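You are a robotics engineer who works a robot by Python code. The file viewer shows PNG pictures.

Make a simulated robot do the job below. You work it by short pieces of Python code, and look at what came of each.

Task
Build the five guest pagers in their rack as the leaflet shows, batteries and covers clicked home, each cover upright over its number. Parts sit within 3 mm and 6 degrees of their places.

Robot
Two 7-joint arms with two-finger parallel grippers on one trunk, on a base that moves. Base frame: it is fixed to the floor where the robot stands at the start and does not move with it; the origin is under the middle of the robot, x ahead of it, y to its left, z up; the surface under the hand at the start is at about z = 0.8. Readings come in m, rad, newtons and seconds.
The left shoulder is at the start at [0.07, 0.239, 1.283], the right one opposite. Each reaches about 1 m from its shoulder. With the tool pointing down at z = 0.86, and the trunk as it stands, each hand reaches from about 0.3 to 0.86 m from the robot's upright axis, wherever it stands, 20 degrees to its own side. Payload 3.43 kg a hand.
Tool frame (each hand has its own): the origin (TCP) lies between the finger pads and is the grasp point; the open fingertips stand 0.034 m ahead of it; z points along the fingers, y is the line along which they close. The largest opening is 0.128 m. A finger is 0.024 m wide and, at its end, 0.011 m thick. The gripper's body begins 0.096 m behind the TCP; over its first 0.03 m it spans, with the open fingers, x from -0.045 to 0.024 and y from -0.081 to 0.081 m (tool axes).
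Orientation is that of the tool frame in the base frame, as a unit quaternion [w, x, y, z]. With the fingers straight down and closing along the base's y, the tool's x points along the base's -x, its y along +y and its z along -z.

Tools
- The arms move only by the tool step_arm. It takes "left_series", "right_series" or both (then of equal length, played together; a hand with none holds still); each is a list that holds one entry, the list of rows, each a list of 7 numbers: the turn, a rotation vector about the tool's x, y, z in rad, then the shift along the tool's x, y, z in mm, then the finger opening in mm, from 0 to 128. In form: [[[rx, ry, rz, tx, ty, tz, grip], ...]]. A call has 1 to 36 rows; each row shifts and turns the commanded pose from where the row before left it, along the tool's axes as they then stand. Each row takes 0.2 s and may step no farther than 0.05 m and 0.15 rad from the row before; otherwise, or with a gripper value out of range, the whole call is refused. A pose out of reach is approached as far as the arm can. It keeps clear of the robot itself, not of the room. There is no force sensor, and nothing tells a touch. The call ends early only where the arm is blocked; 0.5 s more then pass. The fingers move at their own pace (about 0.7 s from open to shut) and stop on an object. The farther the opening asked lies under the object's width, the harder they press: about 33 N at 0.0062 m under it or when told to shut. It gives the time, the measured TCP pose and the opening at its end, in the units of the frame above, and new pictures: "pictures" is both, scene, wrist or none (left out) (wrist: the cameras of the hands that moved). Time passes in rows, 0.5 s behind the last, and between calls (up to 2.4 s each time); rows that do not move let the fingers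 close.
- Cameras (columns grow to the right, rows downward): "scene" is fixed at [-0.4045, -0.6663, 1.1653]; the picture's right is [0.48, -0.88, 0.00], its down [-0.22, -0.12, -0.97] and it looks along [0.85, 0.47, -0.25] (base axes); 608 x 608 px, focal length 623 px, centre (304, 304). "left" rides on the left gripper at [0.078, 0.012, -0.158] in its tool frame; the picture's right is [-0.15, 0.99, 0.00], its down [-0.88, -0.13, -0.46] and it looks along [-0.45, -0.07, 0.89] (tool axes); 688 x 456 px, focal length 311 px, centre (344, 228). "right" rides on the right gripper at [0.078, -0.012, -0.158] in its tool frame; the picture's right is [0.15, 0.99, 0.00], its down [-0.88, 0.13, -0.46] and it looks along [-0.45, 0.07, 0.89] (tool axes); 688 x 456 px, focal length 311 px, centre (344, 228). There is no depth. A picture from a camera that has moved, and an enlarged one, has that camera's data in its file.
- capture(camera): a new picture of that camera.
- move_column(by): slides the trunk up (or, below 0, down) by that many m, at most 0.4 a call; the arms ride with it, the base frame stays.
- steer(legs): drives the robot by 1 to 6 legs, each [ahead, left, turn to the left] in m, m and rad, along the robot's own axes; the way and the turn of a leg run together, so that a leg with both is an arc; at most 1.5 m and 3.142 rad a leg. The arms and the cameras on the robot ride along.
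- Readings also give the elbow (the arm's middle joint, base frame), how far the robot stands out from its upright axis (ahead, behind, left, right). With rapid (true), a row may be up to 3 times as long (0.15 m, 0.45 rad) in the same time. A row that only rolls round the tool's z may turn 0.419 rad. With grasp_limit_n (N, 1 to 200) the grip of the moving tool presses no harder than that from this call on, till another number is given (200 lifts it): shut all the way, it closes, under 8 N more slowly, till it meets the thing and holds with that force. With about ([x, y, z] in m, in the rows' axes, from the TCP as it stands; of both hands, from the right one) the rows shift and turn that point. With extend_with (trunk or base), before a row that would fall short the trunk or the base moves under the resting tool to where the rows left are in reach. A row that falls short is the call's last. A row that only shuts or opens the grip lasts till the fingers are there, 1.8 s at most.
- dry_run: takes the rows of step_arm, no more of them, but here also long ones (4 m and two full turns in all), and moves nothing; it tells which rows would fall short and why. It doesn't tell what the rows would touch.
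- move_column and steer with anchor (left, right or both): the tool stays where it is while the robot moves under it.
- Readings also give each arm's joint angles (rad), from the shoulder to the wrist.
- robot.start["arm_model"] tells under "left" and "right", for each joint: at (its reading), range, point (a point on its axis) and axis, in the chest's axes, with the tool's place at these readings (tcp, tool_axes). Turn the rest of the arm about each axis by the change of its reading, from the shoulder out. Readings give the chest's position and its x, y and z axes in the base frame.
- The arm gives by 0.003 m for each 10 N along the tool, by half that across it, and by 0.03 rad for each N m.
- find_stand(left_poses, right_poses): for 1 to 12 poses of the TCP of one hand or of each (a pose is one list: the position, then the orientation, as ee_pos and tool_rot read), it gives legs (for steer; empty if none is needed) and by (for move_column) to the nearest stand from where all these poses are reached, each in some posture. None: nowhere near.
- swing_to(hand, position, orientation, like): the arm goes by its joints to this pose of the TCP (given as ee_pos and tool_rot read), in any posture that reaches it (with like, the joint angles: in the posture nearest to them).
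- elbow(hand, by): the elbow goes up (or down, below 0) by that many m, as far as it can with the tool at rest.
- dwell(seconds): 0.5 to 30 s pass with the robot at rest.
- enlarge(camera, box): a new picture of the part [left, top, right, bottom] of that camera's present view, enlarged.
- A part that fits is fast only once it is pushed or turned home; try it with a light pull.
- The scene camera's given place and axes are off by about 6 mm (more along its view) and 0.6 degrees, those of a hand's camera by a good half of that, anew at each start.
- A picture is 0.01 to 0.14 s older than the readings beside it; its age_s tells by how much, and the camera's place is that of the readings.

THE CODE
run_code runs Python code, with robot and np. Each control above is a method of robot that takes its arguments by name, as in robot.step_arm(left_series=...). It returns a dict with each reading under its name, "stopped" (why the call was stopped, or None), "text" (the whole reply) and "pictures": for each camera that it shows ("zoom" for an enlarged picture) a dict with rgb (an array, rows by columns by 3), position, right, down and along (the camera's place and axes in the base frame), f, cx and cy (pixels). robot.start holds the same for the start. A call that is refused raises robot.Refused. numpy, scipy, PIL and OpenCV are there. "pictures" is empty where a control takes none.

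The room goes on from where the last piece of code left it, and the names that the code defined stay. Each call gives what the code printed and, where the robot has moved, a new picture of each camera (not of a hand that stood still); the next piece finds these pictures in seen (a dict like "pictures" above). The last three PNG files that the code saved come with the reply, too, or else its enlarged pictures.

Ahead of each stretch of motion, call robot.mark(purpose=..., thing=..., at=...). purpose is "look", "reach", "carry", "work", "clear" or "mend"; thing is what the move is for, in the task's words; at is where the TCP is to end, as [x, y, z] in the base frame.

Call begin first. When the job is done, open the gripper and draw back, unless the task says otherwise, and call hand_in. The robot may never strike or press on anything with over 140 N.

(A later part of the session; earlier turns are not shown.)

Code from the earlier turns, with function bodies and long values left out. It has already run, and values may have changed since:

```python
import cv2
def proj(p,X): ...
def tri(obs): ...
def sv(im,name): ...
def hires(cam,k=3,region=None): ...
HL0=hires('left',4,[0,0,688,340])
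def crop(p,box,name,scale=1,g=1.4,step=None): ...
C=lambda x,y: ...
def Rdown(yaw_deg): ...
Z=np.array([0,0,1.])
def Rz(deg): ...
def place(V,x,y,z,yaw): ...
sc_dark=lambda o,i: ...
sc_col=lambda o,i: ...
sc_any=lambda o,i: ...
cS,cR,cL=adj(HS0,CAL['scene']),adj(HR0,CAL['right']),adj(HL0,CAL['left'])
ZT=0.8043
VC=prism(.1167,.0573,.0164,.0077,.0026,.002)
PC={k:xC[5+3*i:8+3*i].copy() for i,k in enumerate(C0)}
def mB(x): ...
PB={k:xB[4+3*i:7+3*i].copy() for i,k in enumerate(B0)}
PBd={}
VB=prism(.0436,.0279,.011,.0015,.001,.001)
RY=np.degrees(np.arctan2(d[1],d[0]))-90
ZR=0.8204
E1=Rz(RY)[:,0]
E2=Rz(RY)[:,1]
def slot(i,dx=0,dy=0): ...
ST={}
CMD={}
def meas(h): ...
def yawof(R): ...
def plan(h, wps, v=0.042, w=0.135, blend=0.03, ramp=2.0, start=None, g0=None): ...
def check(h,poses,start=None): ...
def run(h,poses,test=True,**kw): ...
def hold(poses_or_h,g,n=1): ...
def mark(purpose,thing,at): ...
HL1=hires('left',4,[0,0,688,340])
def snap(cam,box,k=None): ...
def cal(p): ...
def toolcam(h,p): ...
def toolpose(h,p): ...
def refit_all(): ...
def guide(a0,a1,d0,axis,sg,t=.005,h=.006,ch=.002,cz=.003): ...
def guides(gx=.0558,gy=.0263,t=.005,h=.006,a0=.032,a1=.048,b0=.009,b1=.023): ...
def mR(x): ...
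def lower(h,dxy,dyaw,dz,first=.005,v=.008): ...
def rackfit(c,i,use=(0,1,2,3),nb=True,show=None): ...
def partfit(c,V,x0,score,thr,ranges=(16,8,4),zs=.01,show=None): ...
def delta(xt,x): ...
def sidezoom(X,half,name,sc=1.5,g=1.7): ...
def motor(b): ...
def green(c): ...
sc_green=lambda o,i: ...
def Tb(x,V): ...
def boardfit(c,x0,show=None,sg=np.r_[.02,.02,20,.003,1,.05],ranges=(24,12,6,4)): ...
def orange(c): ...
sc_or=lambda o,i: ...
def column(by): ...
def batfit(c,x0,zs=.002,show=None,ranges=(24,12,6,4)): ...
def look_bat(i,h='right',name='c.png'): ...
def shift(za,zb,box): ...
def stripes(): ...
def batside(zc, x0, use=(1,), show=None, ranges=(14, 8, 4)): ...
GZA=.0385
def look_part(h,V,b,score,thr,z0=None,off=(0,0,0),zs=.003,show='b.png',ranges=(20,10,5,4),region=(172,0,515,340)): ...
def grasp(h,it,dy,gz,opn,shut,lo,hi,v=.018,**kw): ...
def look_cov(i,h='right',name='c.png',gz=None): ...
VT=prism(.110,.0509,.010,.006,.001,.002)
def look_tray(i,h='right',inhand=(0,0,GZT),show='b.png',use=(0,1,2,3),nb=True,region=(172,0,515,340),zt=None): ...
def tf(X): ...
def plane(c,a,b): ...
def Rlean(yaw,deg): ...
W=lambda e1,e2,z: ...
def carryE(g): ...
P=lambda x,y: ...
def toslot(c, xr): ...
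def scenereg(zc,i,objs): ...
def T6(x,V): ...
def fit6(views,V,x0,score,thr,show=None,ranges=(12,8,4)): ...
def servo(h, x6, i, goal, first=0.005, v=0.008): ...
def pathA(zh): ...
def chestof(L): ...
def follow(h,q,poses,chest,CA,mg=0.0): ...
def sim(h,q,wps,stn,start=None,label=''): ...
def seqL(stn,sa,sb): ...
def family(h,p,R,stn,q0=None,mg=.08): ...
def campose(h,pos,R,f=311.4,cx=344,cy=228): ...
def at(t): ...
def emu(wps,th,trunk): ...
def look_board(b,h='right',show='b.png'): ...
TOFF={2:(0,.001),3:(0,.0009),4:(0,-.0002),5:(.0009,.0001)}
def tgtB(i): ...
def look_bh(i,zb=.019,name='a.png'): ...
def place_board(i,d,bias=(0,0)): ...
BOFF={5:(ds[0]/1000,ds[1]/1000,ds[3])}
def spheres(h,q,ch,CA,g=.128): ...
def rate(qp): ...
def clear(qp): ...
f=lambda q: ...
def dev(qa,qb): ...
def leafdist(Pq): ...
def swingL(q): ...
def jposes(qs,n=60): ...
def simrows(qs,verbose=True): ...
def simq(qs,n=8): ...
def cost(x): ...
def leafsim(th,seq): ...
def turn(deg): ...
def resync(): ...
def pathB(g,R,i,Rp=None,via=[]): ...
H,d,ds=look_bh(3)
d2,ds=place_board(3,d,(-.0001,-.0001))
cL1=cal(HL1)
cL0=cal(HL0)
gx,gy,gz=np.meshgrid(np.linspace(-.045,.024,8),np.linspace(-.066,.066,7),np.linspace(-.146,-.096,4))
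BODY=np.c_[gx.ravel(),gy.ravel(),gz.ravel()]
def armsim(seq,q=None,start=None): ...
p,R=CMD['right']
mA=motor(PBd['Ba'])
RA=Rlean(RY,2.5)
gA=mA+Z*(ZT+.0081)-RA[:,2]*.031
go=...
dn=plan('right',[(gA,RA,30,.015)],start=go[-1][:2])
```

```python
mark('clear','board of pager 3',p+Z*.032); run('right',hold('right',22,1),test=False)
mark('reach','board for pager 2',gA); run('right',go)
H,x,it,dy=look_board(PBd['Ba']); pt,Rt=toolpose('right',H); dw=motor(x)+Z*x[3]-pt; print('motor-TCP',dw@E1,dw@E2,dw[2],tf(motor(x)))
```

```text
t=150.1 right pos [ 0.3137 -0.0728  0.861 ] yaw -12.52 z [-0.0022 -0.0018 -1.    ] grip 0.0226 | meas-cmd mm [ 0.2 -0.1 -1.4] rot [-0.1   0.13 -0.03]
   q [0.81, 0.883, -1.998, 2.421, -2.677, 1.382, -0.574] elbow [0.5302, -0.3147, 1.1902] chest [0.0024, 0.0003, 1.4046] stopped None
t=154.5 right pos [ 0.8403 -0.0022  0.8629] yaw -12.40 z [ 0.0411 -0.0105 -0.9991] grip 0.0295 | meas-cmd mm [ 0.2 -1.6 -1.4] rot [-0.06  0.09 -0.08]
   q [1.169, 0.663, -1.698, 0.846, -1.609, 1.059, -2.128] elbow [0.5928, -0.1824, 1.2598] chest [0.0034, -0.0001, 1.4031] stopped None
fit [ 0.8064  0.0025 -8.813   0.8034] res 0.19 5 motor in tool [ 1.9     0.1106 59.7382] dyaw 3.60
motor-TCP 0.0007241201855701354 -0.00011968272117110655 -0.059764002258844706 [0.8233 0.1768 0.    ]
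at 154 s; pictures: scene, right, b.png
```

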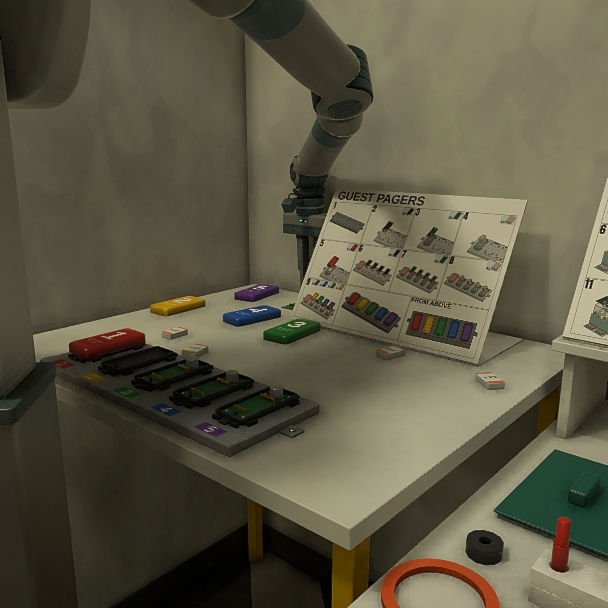

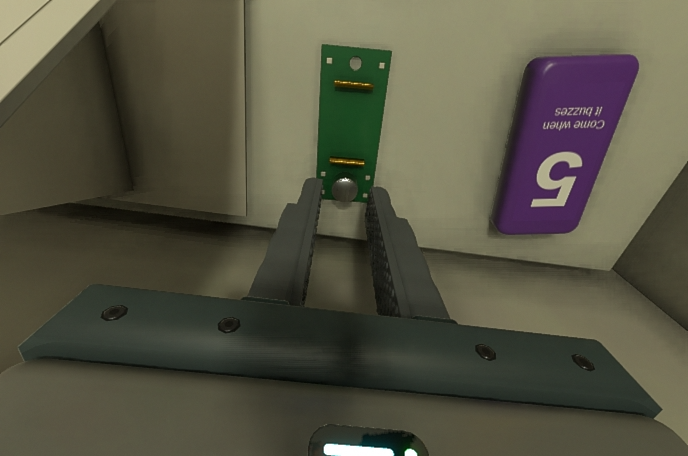

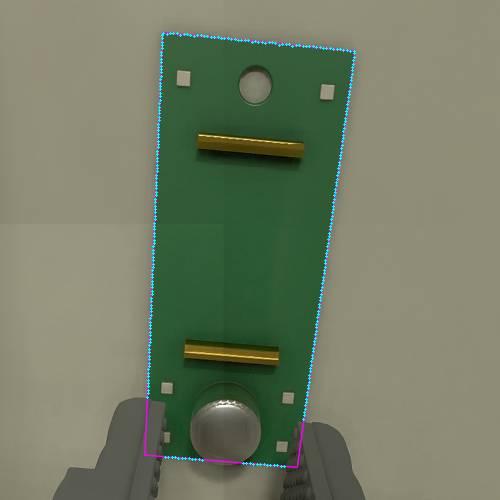

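```python
xc5,e=partfit(cal(H),VC,np.r_[PC['c5'][:3] if 'c5' in PC else PC[5][:3],ZT],sc_col,.08,ranges=(20,10,5,4),zs=.0005) if True else None
print('c5',xc5,e)
p,R=CMD['right']; R2=Rz(dy)@R; g=p+dw+Z*.0081-R2[:,2]*.031
dn=plan('right',[(g,R2,30,.015)]); dn+=hold(dn,11,1)
Rp=Rlean(RY,2.5); tg=slot(2,.036+TOFF[2][0],TOFF[2][1])+Z*(ZR+.019+.0081)-Rp[:,2]*.031
back=plan('right',[(g+Z*.04+E2*.006,R2,11,.022),(W(.66,.205,.895),Rp,11),(tg+Z*.012,Rp,11),(tg,Rp,11,.015)],blend=.02,start=(g,R2))
armsim([('down',dn),('back',back)]); print(tf(tg))
run('right',dn); print(ST['right_grip_width']); print(check('right',back))
```

```text
c5 [ 0.8288  0.14   -3.5702  0.8032] 0.10240351000797944
  down err 0 forearm, body, wrist, camera to leaflet; back; wall [0.013 0.013 0.023 0.04  0.015 0.198] q [ 1.13  0.61 -1.68  0.73 -1.58  1.03 -2.26]
  back err 0 forearm, body, wrist, camera to leaflet; back; wall [0.016 0.013 0.024 0.044 0.015 0.176] q [ 0.94  0.67 -1.95  2.34 -2.49  1.47 -0.52]
[0.3206 0.0857 0.8772]
t=155.9 right pos [ 0.8387 -0.0026  0.8425] yaw -8.72 z [ 0.0439 -0.0033 -0.999 ] grip 0.0165 | meas-cmd mm [-0.7 -1.9 -1.1] rot [ 0.19 -0.04  0.01]
   q [1.134, 0.637, -1.689, 0.791, -1.6, 1.026, -2.222] elbow [0.5882, -0.1753, 1.2462] chest [0.0033, 0.0, 1.4031] stopped None
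0.0165
every row is in reach
at 156 s; pictures: scene, right
```

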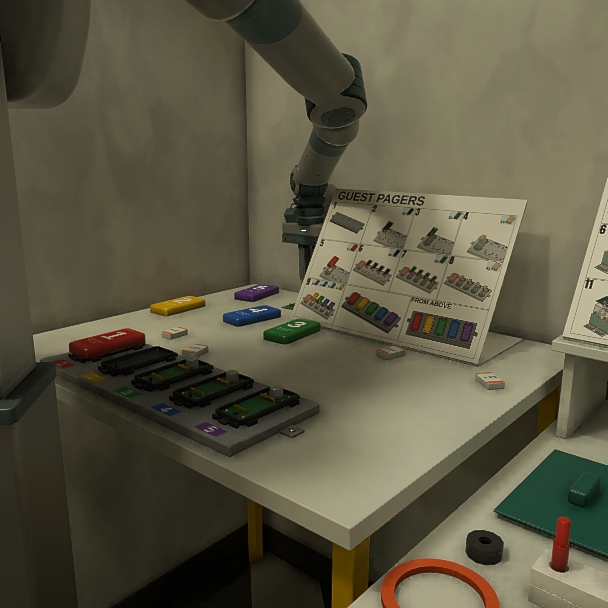

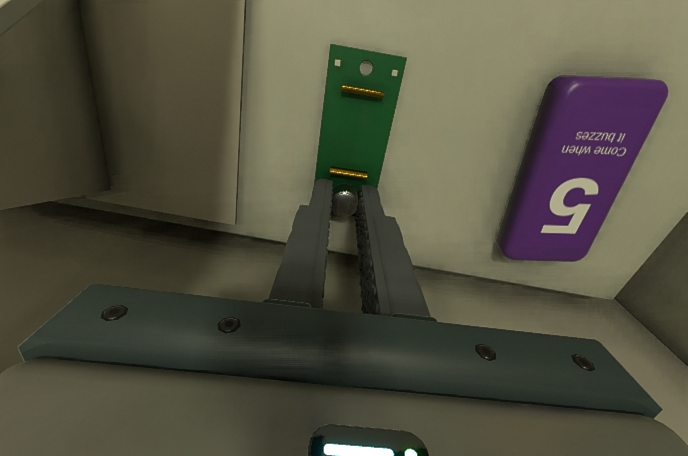

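```python
PC_c5=xc5.copy()
mark('carry','board for pager 2',tg-Z*.015); run('right',back)
def look_bh2(i,name='a.png'):
    H=hires('right',4,[172,0,515,340]); c=cal(H); pt,Rt=toolpose('right',H); xr,e2=rackfit(c,i)
    m0=pt+Rt[:,2]*.031-Z*.0081-Rz(yawof(Rt))@[.036,0,0]; xb,e,n=boardfit(c,np.r_[m0[:2],yawof(Rt),m0[2]],'b.png')
    t0=np.r_[xr[:2]+(E1*TOFF[i][0]+E2*TOFF[i][1])[:2],xr[2],xr[3]]
    xt,e3=partfit(c,VT,t0,sc_dark,.12,ranges=(7,4),zs=.0001)
    d=delta(xb,xt); print('res %.2f %.2f %.2f'%(e2,e,e3),n,'pitch %.2f'%xb[4],'board-slot',delta(xb,xr),'tray-slot',delta(xt,xr),'board-tray',d)
    im=crop(H,[950,50,1850,1050],None,1,2.0)
    for X,col in((place(np.array([[-.042,0,.0111]]),xt[0],xt[1],xt[3],xt[2])[0],(255,0,255)),(Tb(xb,np.array([[-.042,0,.0016]]))[0],(0,255,255))):
        u,v=proj(c,X)-[950,50]; cv2.drawMarker(im,(int(u),int(v)),col,0,9,1)
    sv(im,name); return H,d,delta(xb,xr)
H,d,ds=look_bh2(2)
```

```text
t=159.8 right pos [0.3317 0.0148 0.8762] yaw -12.40 z [ 0.0426 -0.0147 -0.999 ] grip 0.0166 | meas-cmd mm [ 0.2 -0.5 -1. ] rot [-0.3  -0.   -0.09]
   q [0.932, 0.67, -1.953, 2.34, -2.501, 1.475, -0.508] elbow [0.556, -0.2116, 1.1848] chest [0.0015, 0.0011, 1.4054] stopped None
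res 0.84 0.12 0.45 2 pitch -0.53 board-slot [ 1.0639  0.5736 17.2204 -0.5749] tray-slot [-0.4448  0.9708 -0.4075 -0.0462] board-tray [ 1.5087 -0.3972 17.6279 -0.5286]
at 160 s; pictures: scene, right, b.png, a.png
```

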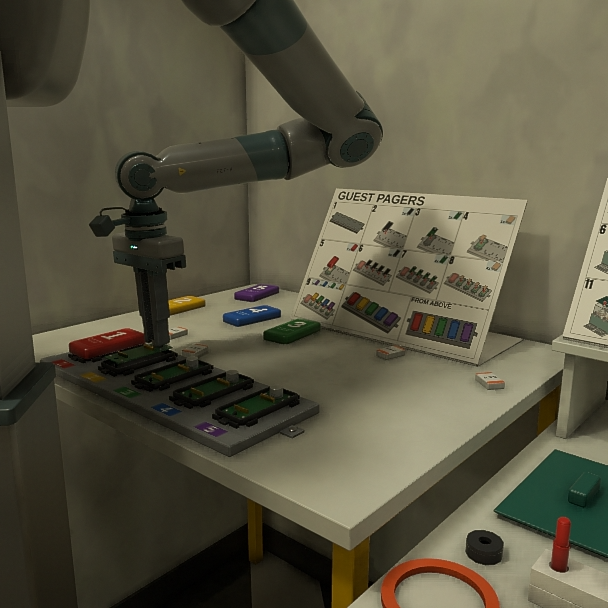

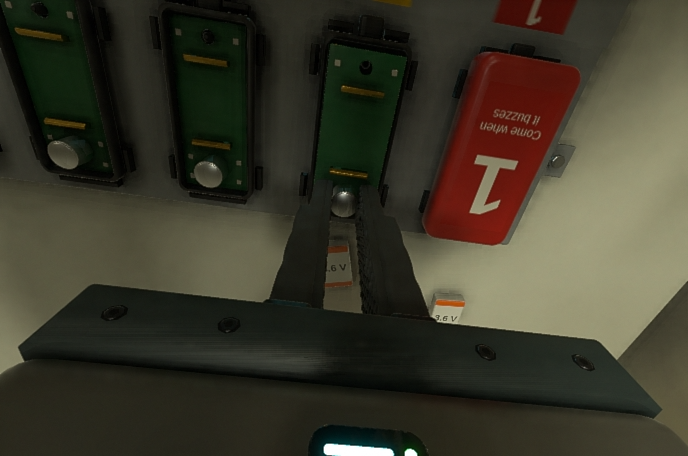

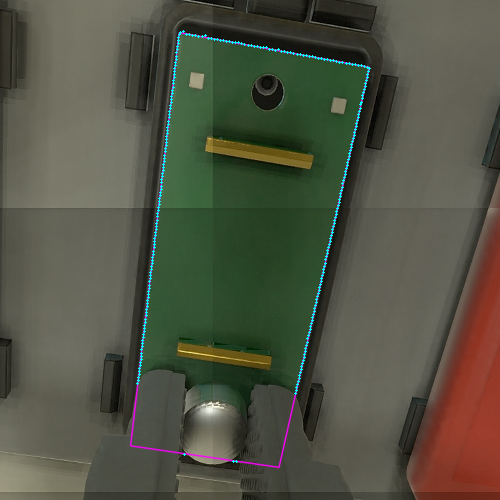

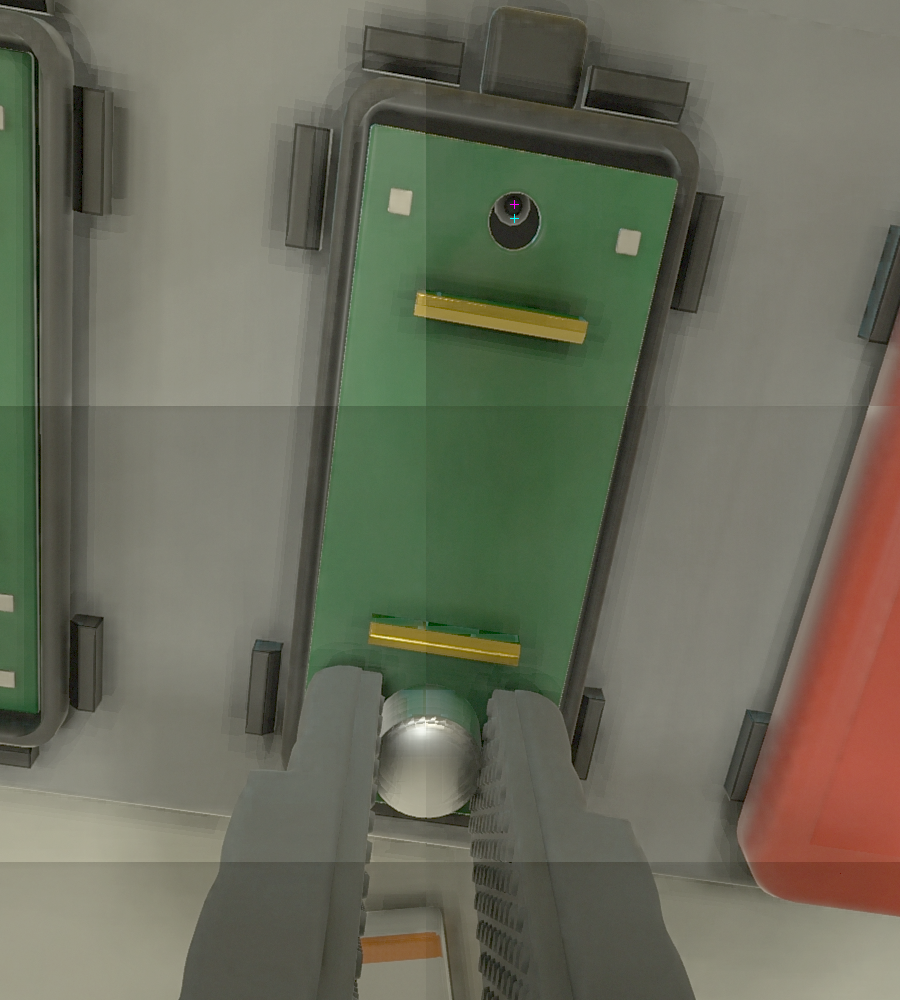

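```python
look_bh_old=look_bh; look_bh=look_bh2
d2,ds=place_board(2,d,(.0002,0))
```

```text
t=161.4 right pos [0.33   0.0157 0.8628] yaw -11.83 z [ 0.0429 -0.0125 -0.999 ] grip 0.0166 | meas-cmd mm [-0.4 -0.6 -0.5] rot [-0.2  -0.01 -0.04]
   q [0.915, 0.665, -1.962, 2.309, -2.522, 1.454, -0.524] elbow [0.5504, -0.2164, 1.1774] chest [0.0012, 0.0012, 1.4054] stopped None
res 0.73 0.16 0.24 2 pitch -0.30 board-slot [-0.6706  0.2811  4.5879 -0.0977] tray-slot [-0.4529  0.9227  0.2013  0.0295] board-tray [-0.2177 -0.6416  4.3866 -0.1272]
at 161 s; pictures: scene, right, b.png, a.png, c.png
```

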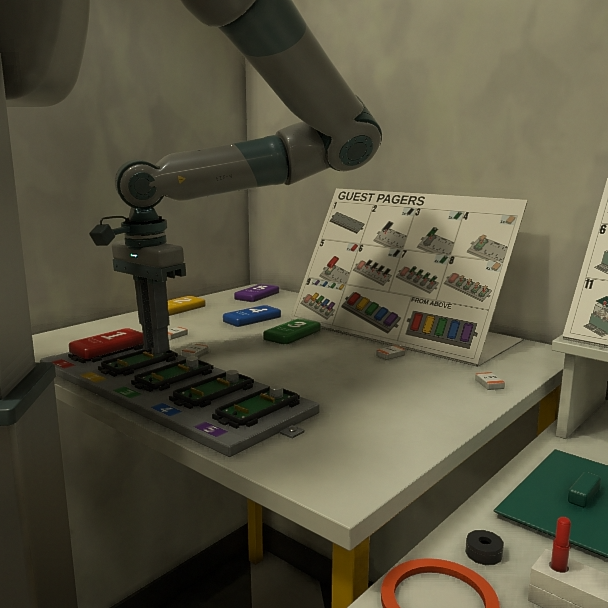

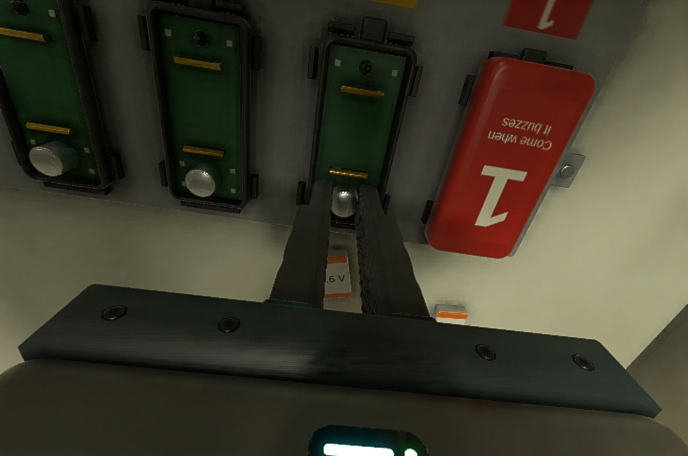

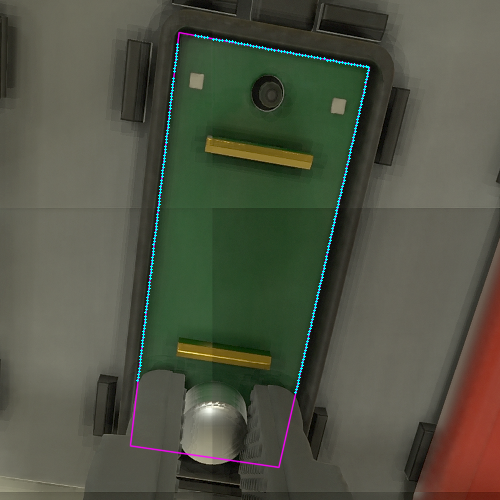

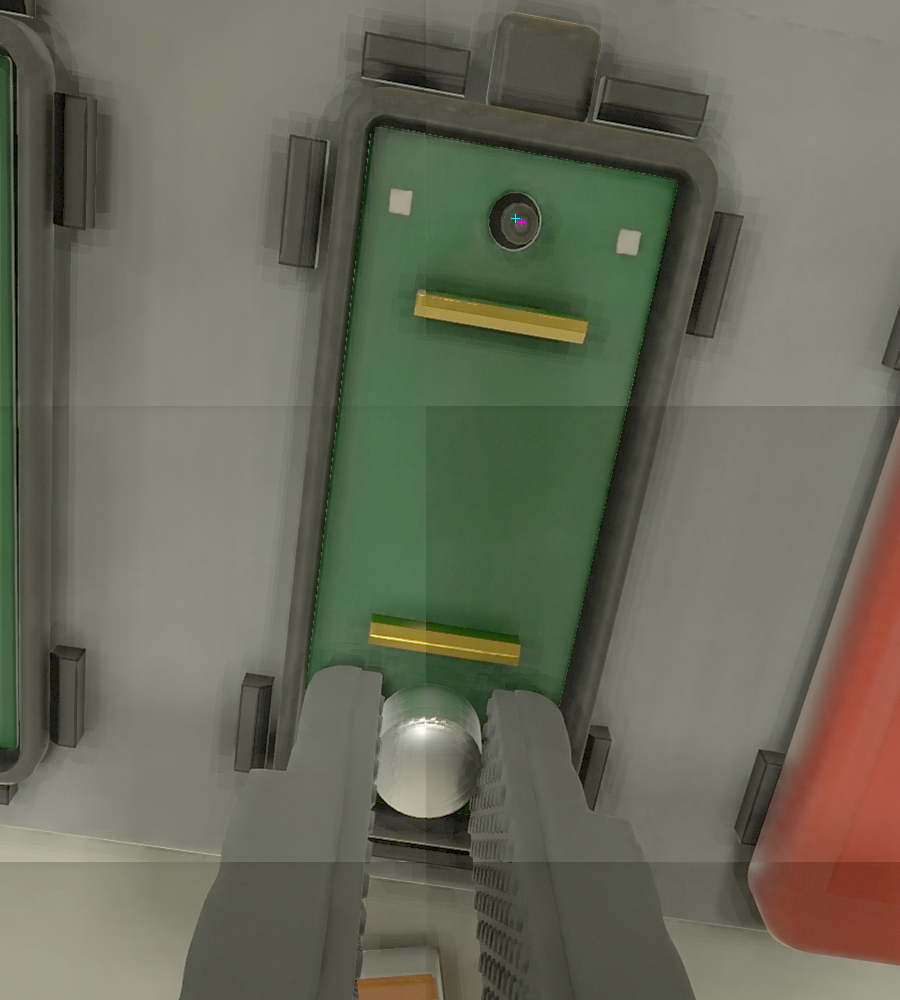

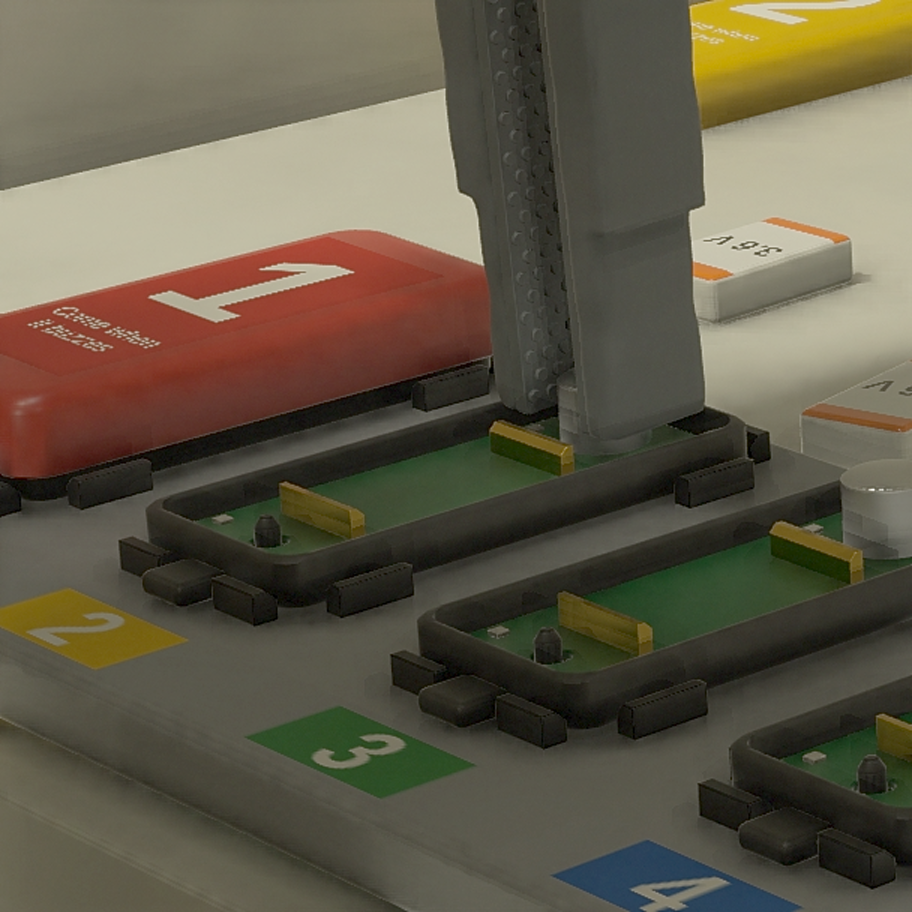

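```python
BOFF[2]=(ds[0]/1000+.0002,ds[1]/1000+.0002,ds[3]); print(PB,GZA)
def look_b(b,show='b.png'):
    H=hires('right',4,[172,0,515,340]); c=cal(H)
    x,e=batfit(c,np.r_[b[:3],ZT],zs=.0005,show='a.png')
    x2,e2=partfit(c,VB,x,sc_any,.08,ranges=(8,5,4),zs=.0005,show=show)
    pt,Rt=toolpose('right',H); it=Rt.T@(np.r_[x[:2],x[3]]-pt); it2=Rt.T@(np.r_[x2[:2],x2[3]]-pt); dy=(x[2]-yawof(Rt)+90)%180-90; dy2=(x2[2]-yawof(Rt)+90)%180-90
    print('batfit',x,'res %.2f'%e,it*1000,'%.2f'%dy,'| hull',x2,'res %.2f'%e2,it2*1000,'%.2f'%dy2); return H,x,it,dy,it2,dy2
b=PB['bat2'] if 'bat2' in PB else None
p,R=CMD['right']; Rb=Rdown(b[2]); g=np.r_[b[:2],ZT+GZA]
go=plan('right',[(p+Z*.028,R,22,.025),(g+Z*.044,Rb,40),(g+Z*.022,Rb,40,.02)],blend=.02)
print(check('right',go)); armsim([('go',go)])
```

```text
{'batL': array([ 0.3699,  0.2679, 67.4658]), 'bat2': array([ 0.4771,  0.1015, -8.6614]), 'bat3': array([0.4111, 0.0001, 2.3653]), 'bat4': array([  0.5708,  -0.3035, -27.0721]), 'bat5': array([ 0.5172, -0.4836, 39.9213])} 0.0385
every row is in reach
  go err 0 forearm, body, wrist, camera to leaflet; back; wall [0.209 0.23  0.262 0.356 0.386 0.175] q [ 1.12  0.65 -1.87  1.91 -2.14  1.19 -0.99]
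at 161 s; pictures: scene
```

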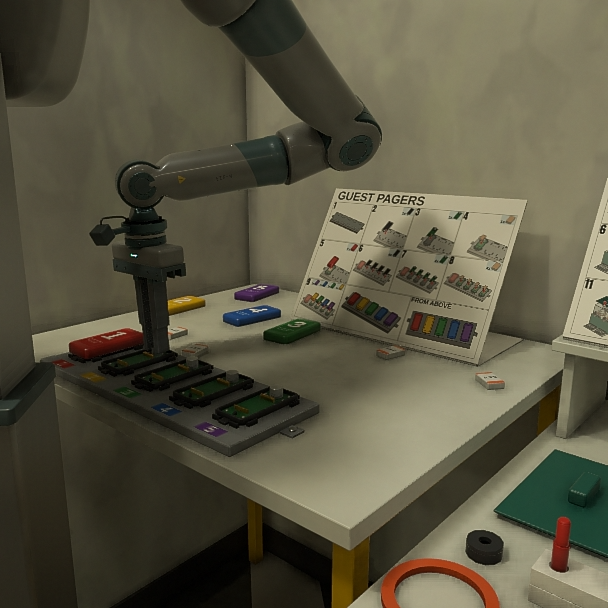

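```python
mark('clear','board of pager 2',p+Z*.028); run('right',hold('right',22,1),test=False)
mark('reach','battery for pager 2',g); run('right',go,test=False)
H,x,it,dy,it2,dy2=look_b(b)
```

```text
t=162.0 right pos [0.3293 0.015  0.8615] yaw -11.70 z [ 0.0409 -0.0122 -0.9991] grip 0.0224 | meas-cmd mm [-1.1 -1.3 -1.8] rot [-0.19  0.1   0.08]
   q [0.913, 0.667, -1.962, 2.307, -2.524, 1.45, -0.524] elbow [0.5504, -0.2164, 1.1774] chest [0.0013, 0.0011, 1.4053] stopped None
t=164.2 right pos [0.4778 0.1008 0.862 ] yaw -8.95 z [-0.0003 -0.004  -1.    ] grip 0.0394 | meas-cmd mm [ 0.7 -0.7 -1.7] rot [-0.23  0.02 -0.29]
   q [1.098, 0.656, -1.847, 1.929, -2.155, 1.215, -0.977] elbow [0.581, -0.1904, 1.2347] chest [0.0011, 0.0007, 1.4061] stopped None
batfit [ 0.479   0.1026 -8.5824  0.8001] res 0.31 [-1.2409  1.8678 62.2112] 0.23 | hull [ 0.4787  0.1024 -8.5982  0.8005] res 0.29 [-0.9949  1.6477 61.8422] 0.21
at 164 s; pictures: scene, right, a.png, b.png
```

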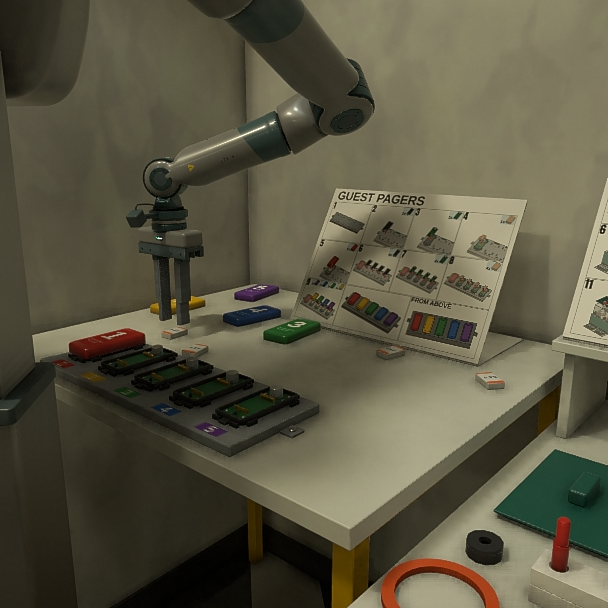

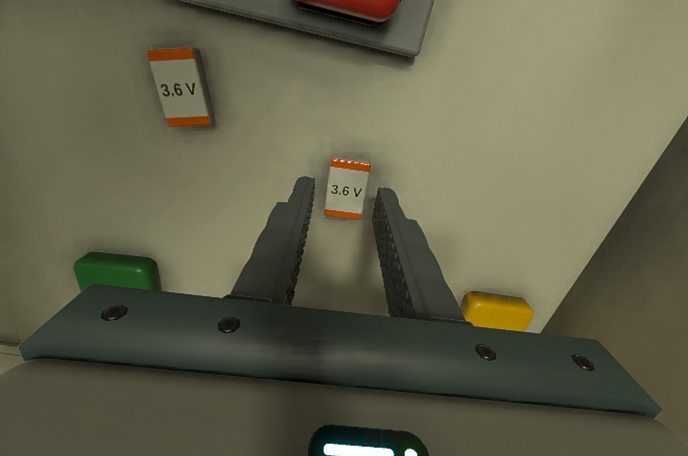

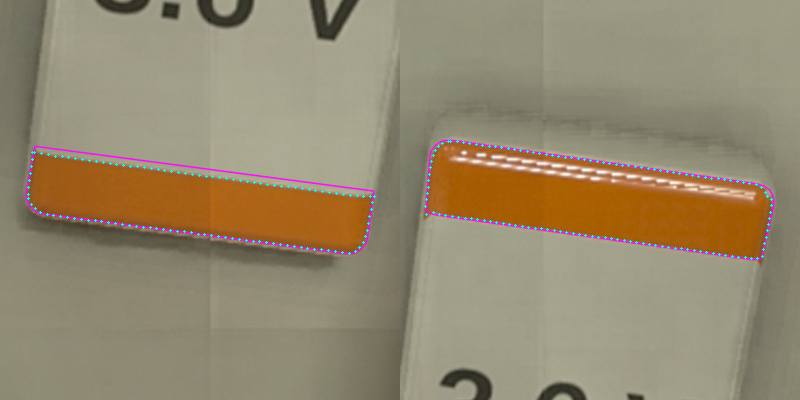

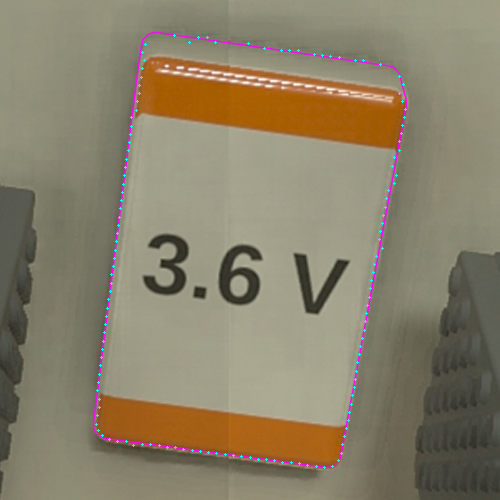

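```python
z=snap('scene',[455,230,520,295]); crop(z,[0,0,608,608],'a.png',1.6,1.2)
z=snap('scene',[440,265,505,330]); crop(z,[0,0,608,608],'b.png',1.6,1.2)
za=sidezoom(np.r_[PB['bat4'][:2],ZT+.01],22,None); zb=sidezoom(np.r_[PB['bat5'][:2],ZT+.01],22,None)
sv(np.hstack([za['rgb'],zb['rgb']]),'c.png')
```

```text
at 164 s; pictures: a.png, b.png, c.png
```

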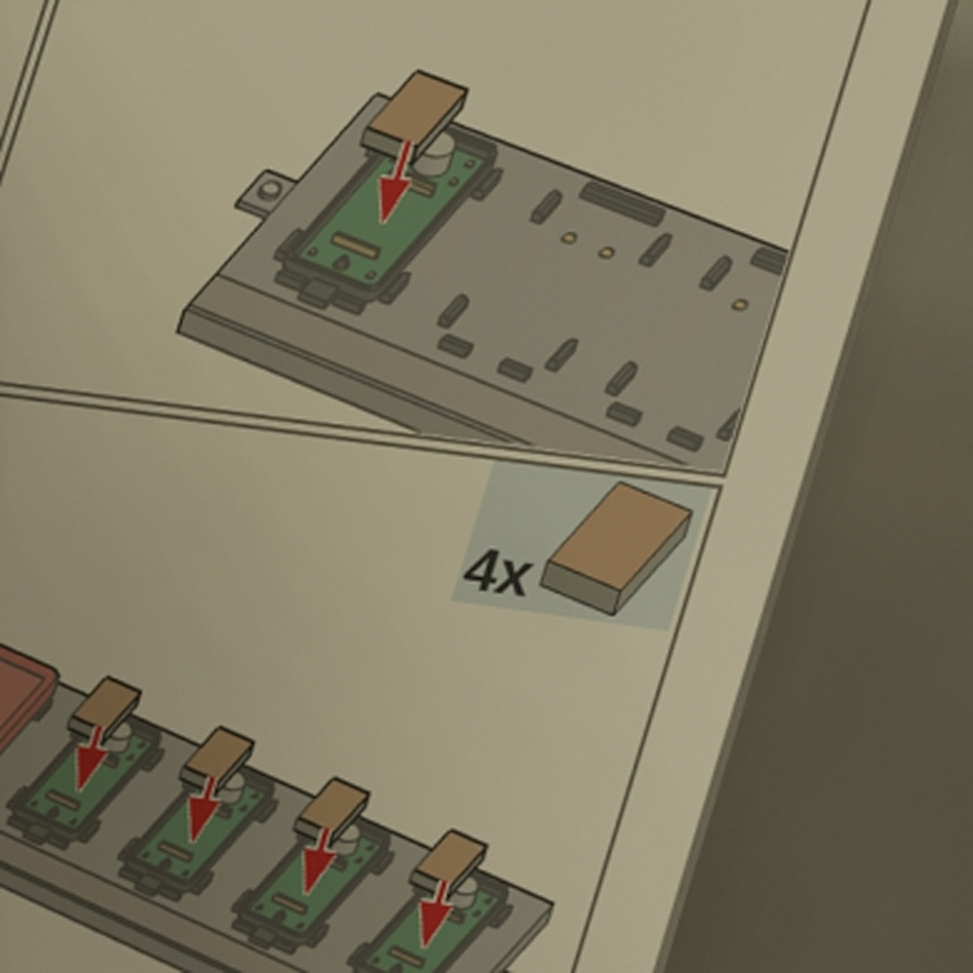

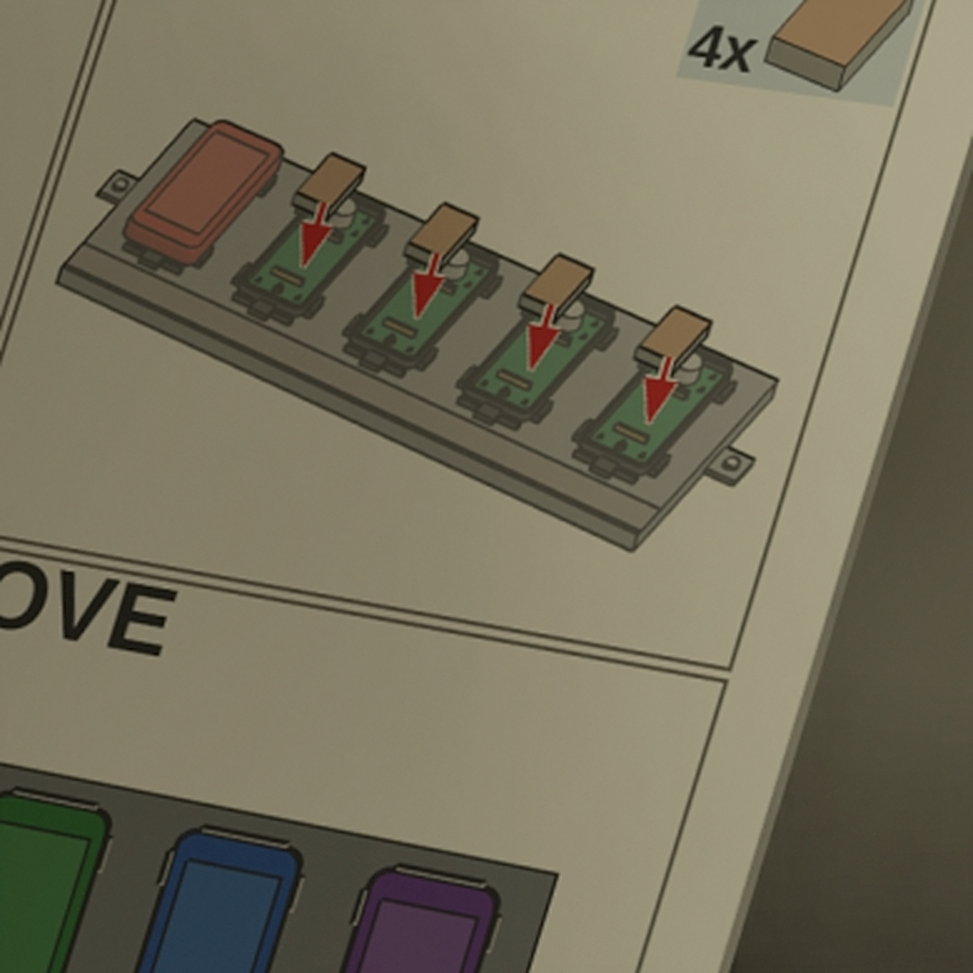

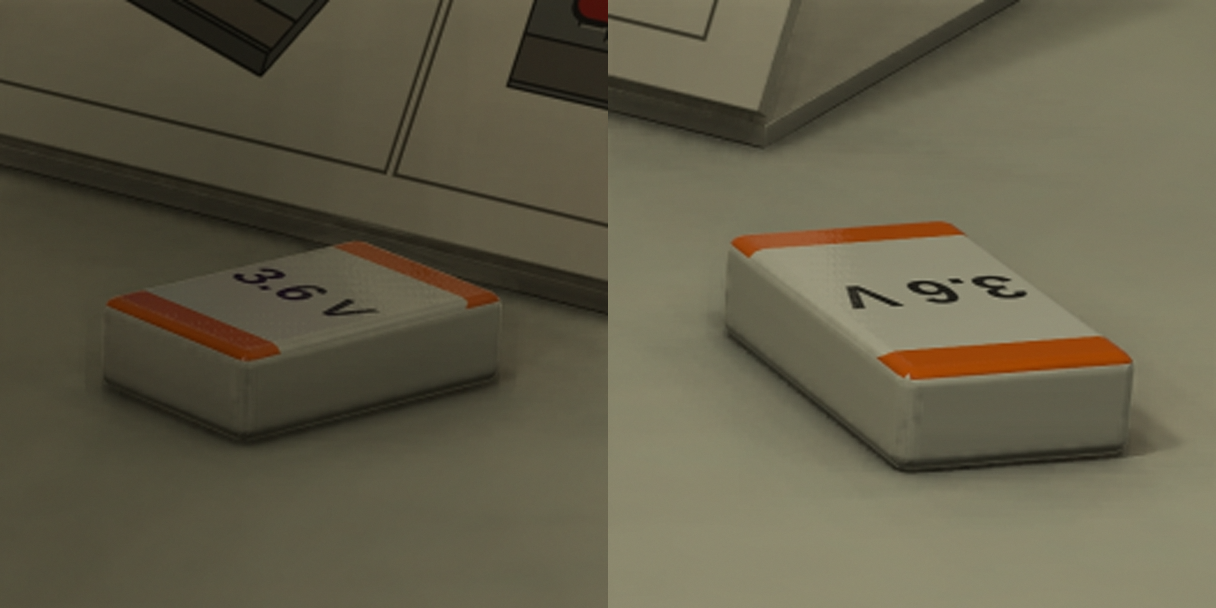

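```python
c=cal(H); x3,e=batfit(c,np.r_[PB['bat3'][:3],ZT],zs=.004); print('bat3',x3,e)
x3h,e=partfit(c,VB,x3,sc_any,.08,ranges=(8,5,4),zs=.004,show='b.png'); print('bat3 hull',x3h,e)
x2f,e=batfit(c,np.r_[b[:3],ZT],zs=.00002); print('bat2 fixed z',x2f,e)
print(VB.min(0),VB.max(0))
pt,Rt=toolpose('right',H); print(pt,meas('right')[0])
z=sidezoom(np.r_[b[:2],ZT+.02],26,None); cz=cal(dict(z,cam='scene')) if 'cam' not in z else cal(z)
im=crop(z,[0,0,608,608],None,1.5,1.6)
for sx in(-.012,.012):
    for sy in (-.0197,.0197):
        u,v=proj(cz,pt+Rt@[sx,sy,.031])*1.5; cv2.drawMarker(im,(int(u),int(v)),(255,0,255),0,9,1)
for P in place(np.array([[sx,sy,sz] for sx in(-.022,.022) for sy in(-.014,.014) for sz in(0,.011)]),x2f[0],x2f[1],ZT,x2f[2]):
    u,v=proj(cz,P)*1.5; cv2.drawMarker(im,(int(u),int(v)),(0,255,255),0,9,1)
sv(im,'a.png')
```

```text
bat3 [ 0.412  -0.0001  2.3309  0.8014] 0.6442367449484632
bat3 hull [0.4121 0.0007 2.0894 0.8026] 0.1751279035656469
bat2 fixed z [ 0.4782  0.1027 -8.5962  0.8032] 0.747244520922507
[-0.0218 -0.014   0.    ] [0.0218 0.014  0.011 ]
[0.4774 0.1011 0.8624] [0.4778 0.1008 0.862 ]
at 164 s; pictures: b.png, a.png
```

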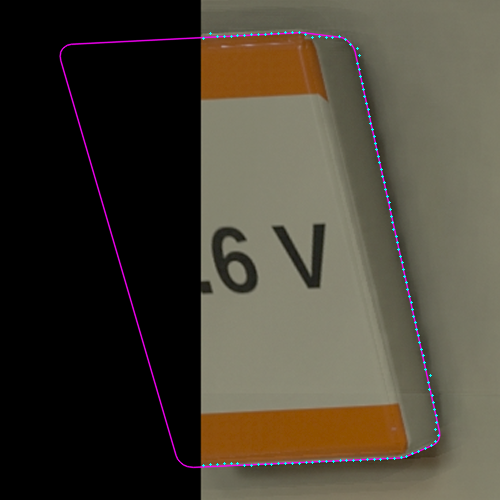

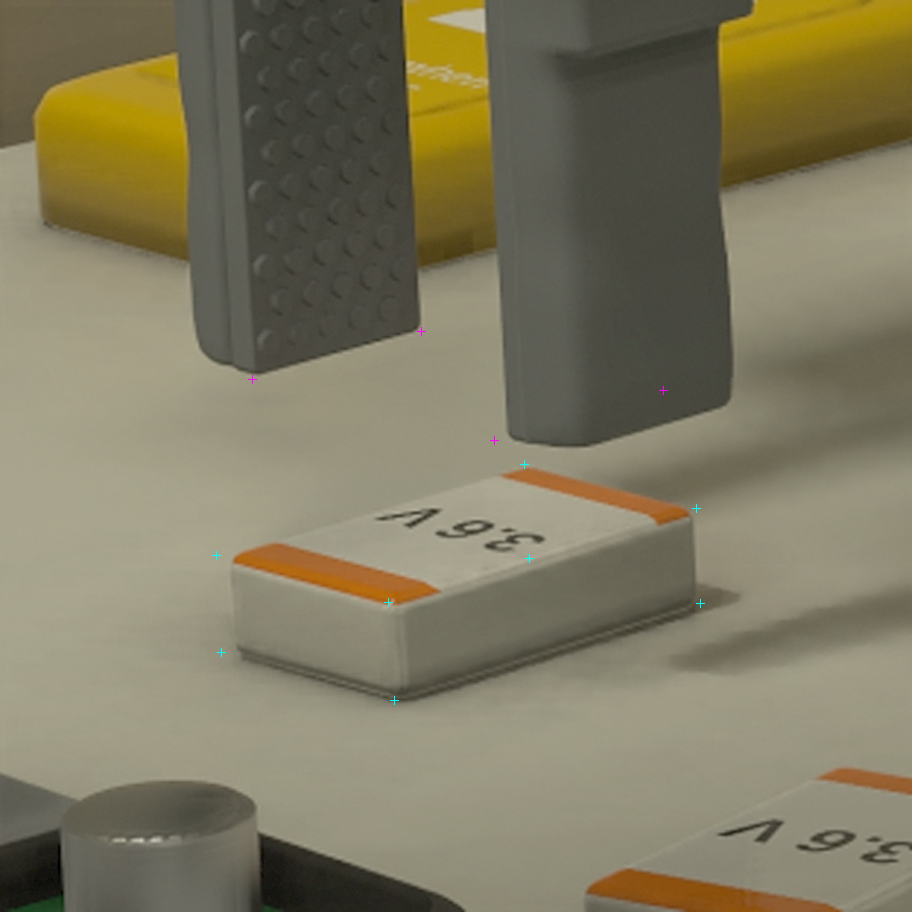

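```python
GZA=.038
def look_b(b,show='b.png'):
    H=hires('right',4,[172,0,515,340]); c=cal(H); pt,Rt=toolpose('right',H)
    x,e=batfit(c,np.r_[b[:3],ZT],zs=.003)
    x2,e2=partfit(c,VB,x,sc_any,.08,ranges=(8,5,4),zs=.003,show=show)
    C=np.array(c['position']); zt=ZT-(meas('right')[0][2]-pt[2])/2
    P=np.r_[x2[:2],x2[3]+.008]; P=C+(P-C)*(zt+.008-C[2])/(P[2]-C[2])-Z*.008
    it=Rt.T@(P-pt); dy=((x[2]+x2[2])/2-yawof(Rt)+90)%180-90
    print('batfit',x,'res %.2f'%e,'| hull',x2,'res %.2f'%e2,'| in tool',it*1000,'%.2f'%dy); return H,x2,it,dy
def tgtA(i): return slot(i,-.006+BOFF[i][0],BOFF[i][1])+Z*(ZR+.0057+GZA+.014)
H,x,it,dy=look_b(b,None); it[2]+=.0003
g,R2=grasp('right',it,dy,GZA,40,19,.025,.03,v=.015)
tg=tgtA(2); Rp=Rdown(RY+BOFF[2][2])
mark('carry','battery for pager 2',tg-Z*.014)
run('right',plan('right',[(np.r_[g[:2],.893],R2,19,.025),(np.r_[tg[:2],.893],Rp,19),(tg,Rp,19,.015)],blend=.02))
H,z=look_bat(2); crop(H,[1050,350,1750,1050],'a.png',1.3,1.8)
```

```text
batfit [ 0.479   0.1026 -8.5855  0.8001] res 0.31 | hull [ 0.4787  0.1024 -8.5806  0.8005] res 0.26 | in tool [ 0.032   1.4701 58.9843] 0.23
t=165.7 right pos [0.4775 0.102  0.8407] yaw -8.26 z [-0.0021 -0.0019 -1.    ] grip 0.0269 | meas-cmd mm [ 0.2 -1.  -1.7] rot [-0.11  0.12  0.17]
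   q [1.08, 0.635, -1.871, 1.876, -2.169, 1.173, -0.993] elbow [0.5827, -0.1836, 1.227] chest [0.0012, 0.0008, 1.4059] stopped None
t=168.3 right pos [0.2904 0.0238 0.8748] yaw -12.40 z [-0.0022 -0.0018 -1.    ] grip 0.0269 | meas-cmd mm [-0.8  0.2 -2. ] rot [-0.1   0.13  0.02]
   q [0.883, 0.607, -1.951, 2.363, -2.517, 1.504, -0.443] elbow [0.5408, -0.1935, 1.1608] chest [0.0016, -0.0006, 1.4045] stopped None
board-slot [-1.0325  0.3056  4.9802 -0.0315] bat-board [-7.698   0.0556  4.2845  0.8483] bat in tool [ 1.5347  0.7923 47.4461] board in tool z 51.73242425676627
at 168 s; pictures: scene, right, c.png, a.png
```

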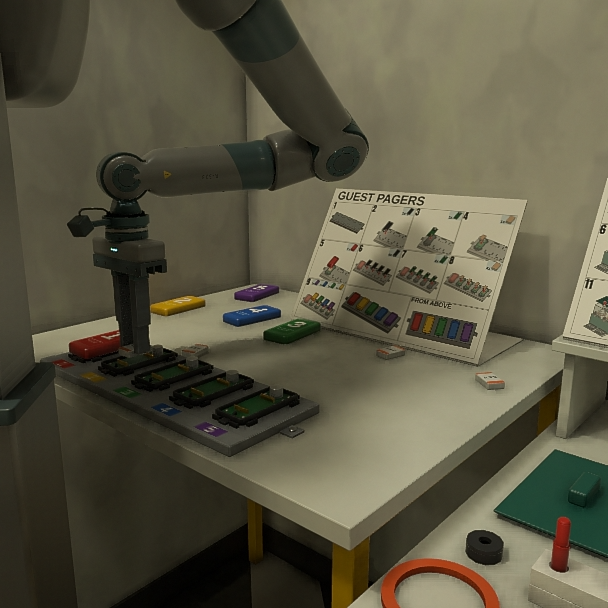

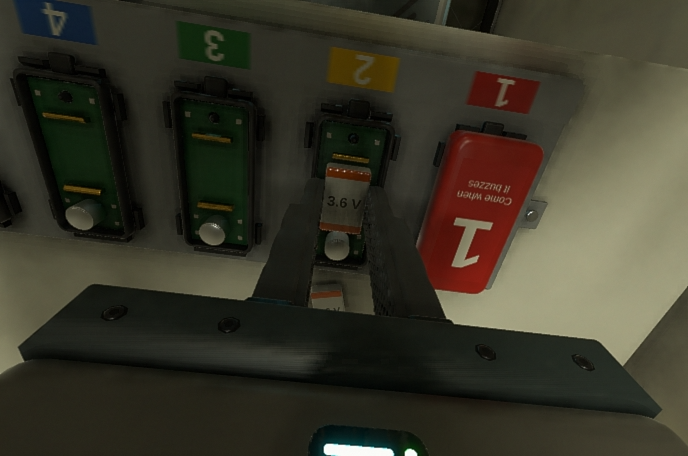

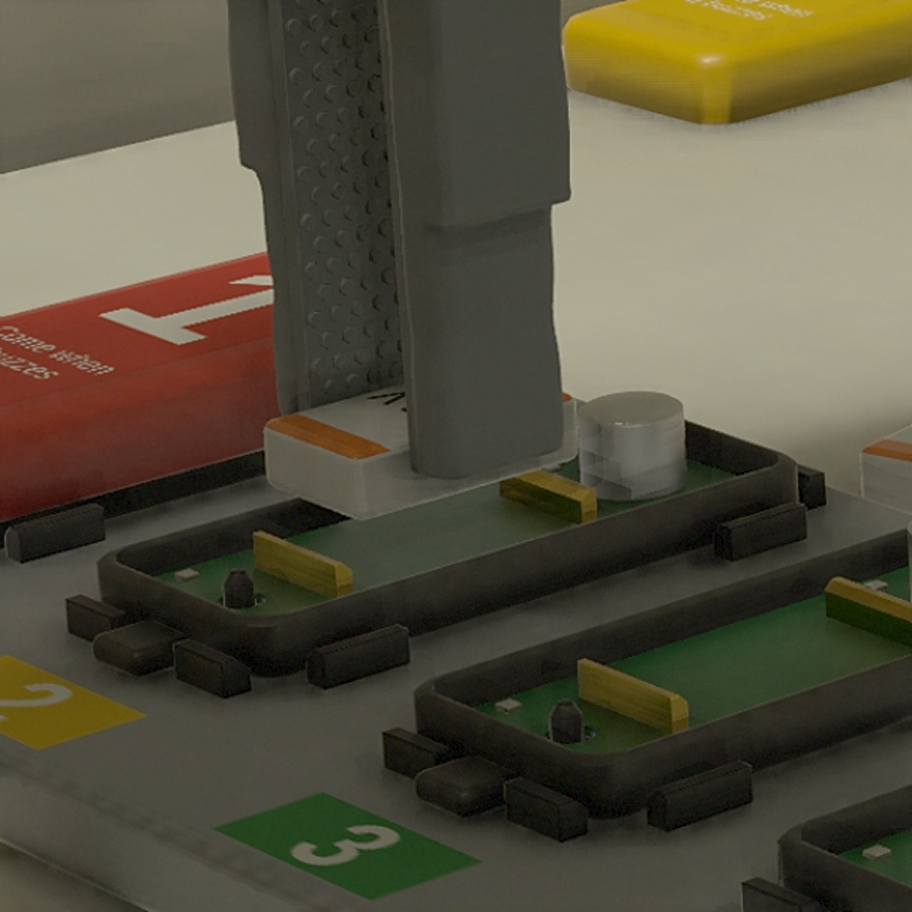

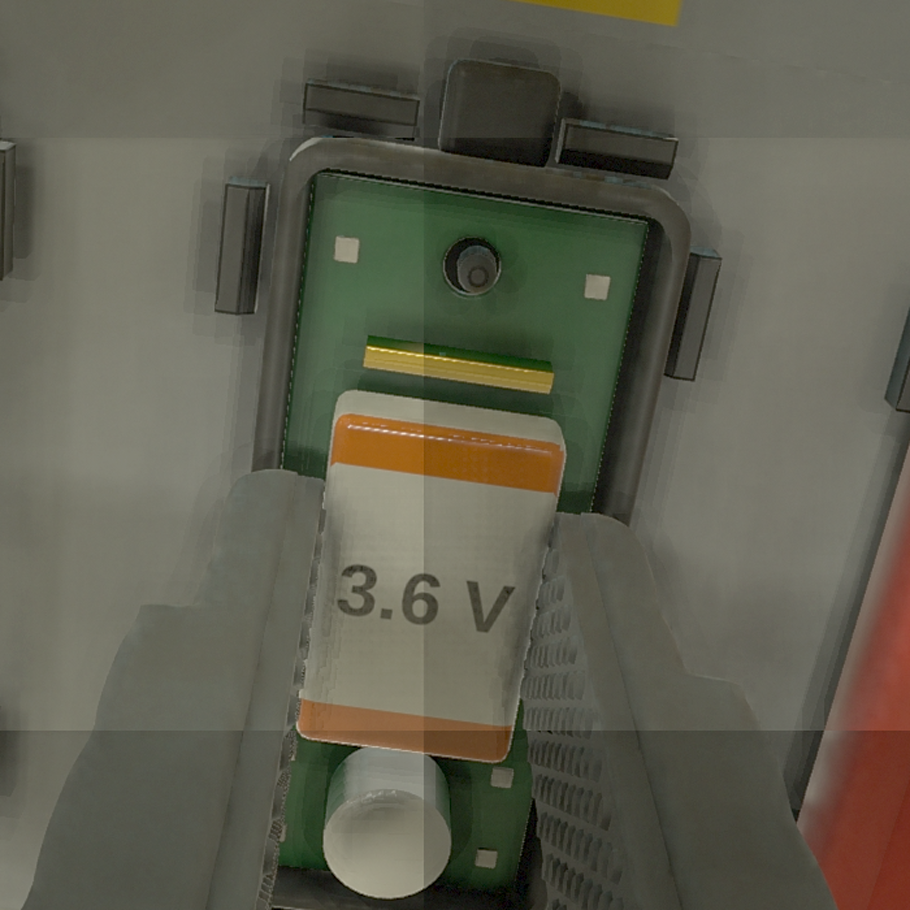

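```python
def look_bat2(i,H=None,name='c.png',zin=None):
    H=H or hires('right',4,[172,0,515,340]); c=cal(H); xr,e2=rackfit(c,i); pt,Rt=toolpose('right',H)
    xb,e,n=boardfit(c,np.r_[slot(i)[:2],RY,xr[3]+.004],sg=np.r_[.02,.02,20,.003,.05,.05])
    P0=pt+Rt@[0,0,zin or GZA]; xa,ea=batfit(c,np.r_[P0[:2],yawof(Rt),P0[2]],zs=.003,ranges=(16,8,4),show='b.png')
    print('res %.2f %.2f %.2f'%(e2,e,ea),n,'board-slot',delta(xb,xr),'bat-board',delta(xa,xb),'bat in tool',Rt.T@(np.r_[xa[:2],xa[3]]-pt)*1000,'board in tool',(Rt.T@(np.r_[xb[:2],xb[3]]-pt))*1000)
    z=sidezoom(slot(i)+Z*(ZR+.02),48+4*(i-2),name); crop(H,[1050,350,1750,1050],'a.png',1.1,1.8)
    return H,z,delta(xa,xb),delta(xb,xr),(Rt.T@(np.r_[xb[:2],xb[3]]-pt))*1000
H,z,da,db,bt=look_bat2(2,H,None)
```

```text
res 0.72 0.18 0.27 2 board-slot [-1.0325  0.3056  4.9802 -0.0315] bat-board [-4.9986 -0.6134 12.0821  0.0205] bat in tool [-1.1664  0.1176 39.6496] board in tool [-6.1623  0.739  51.7324]
at 168 s; pictures: b.png, a.png
```

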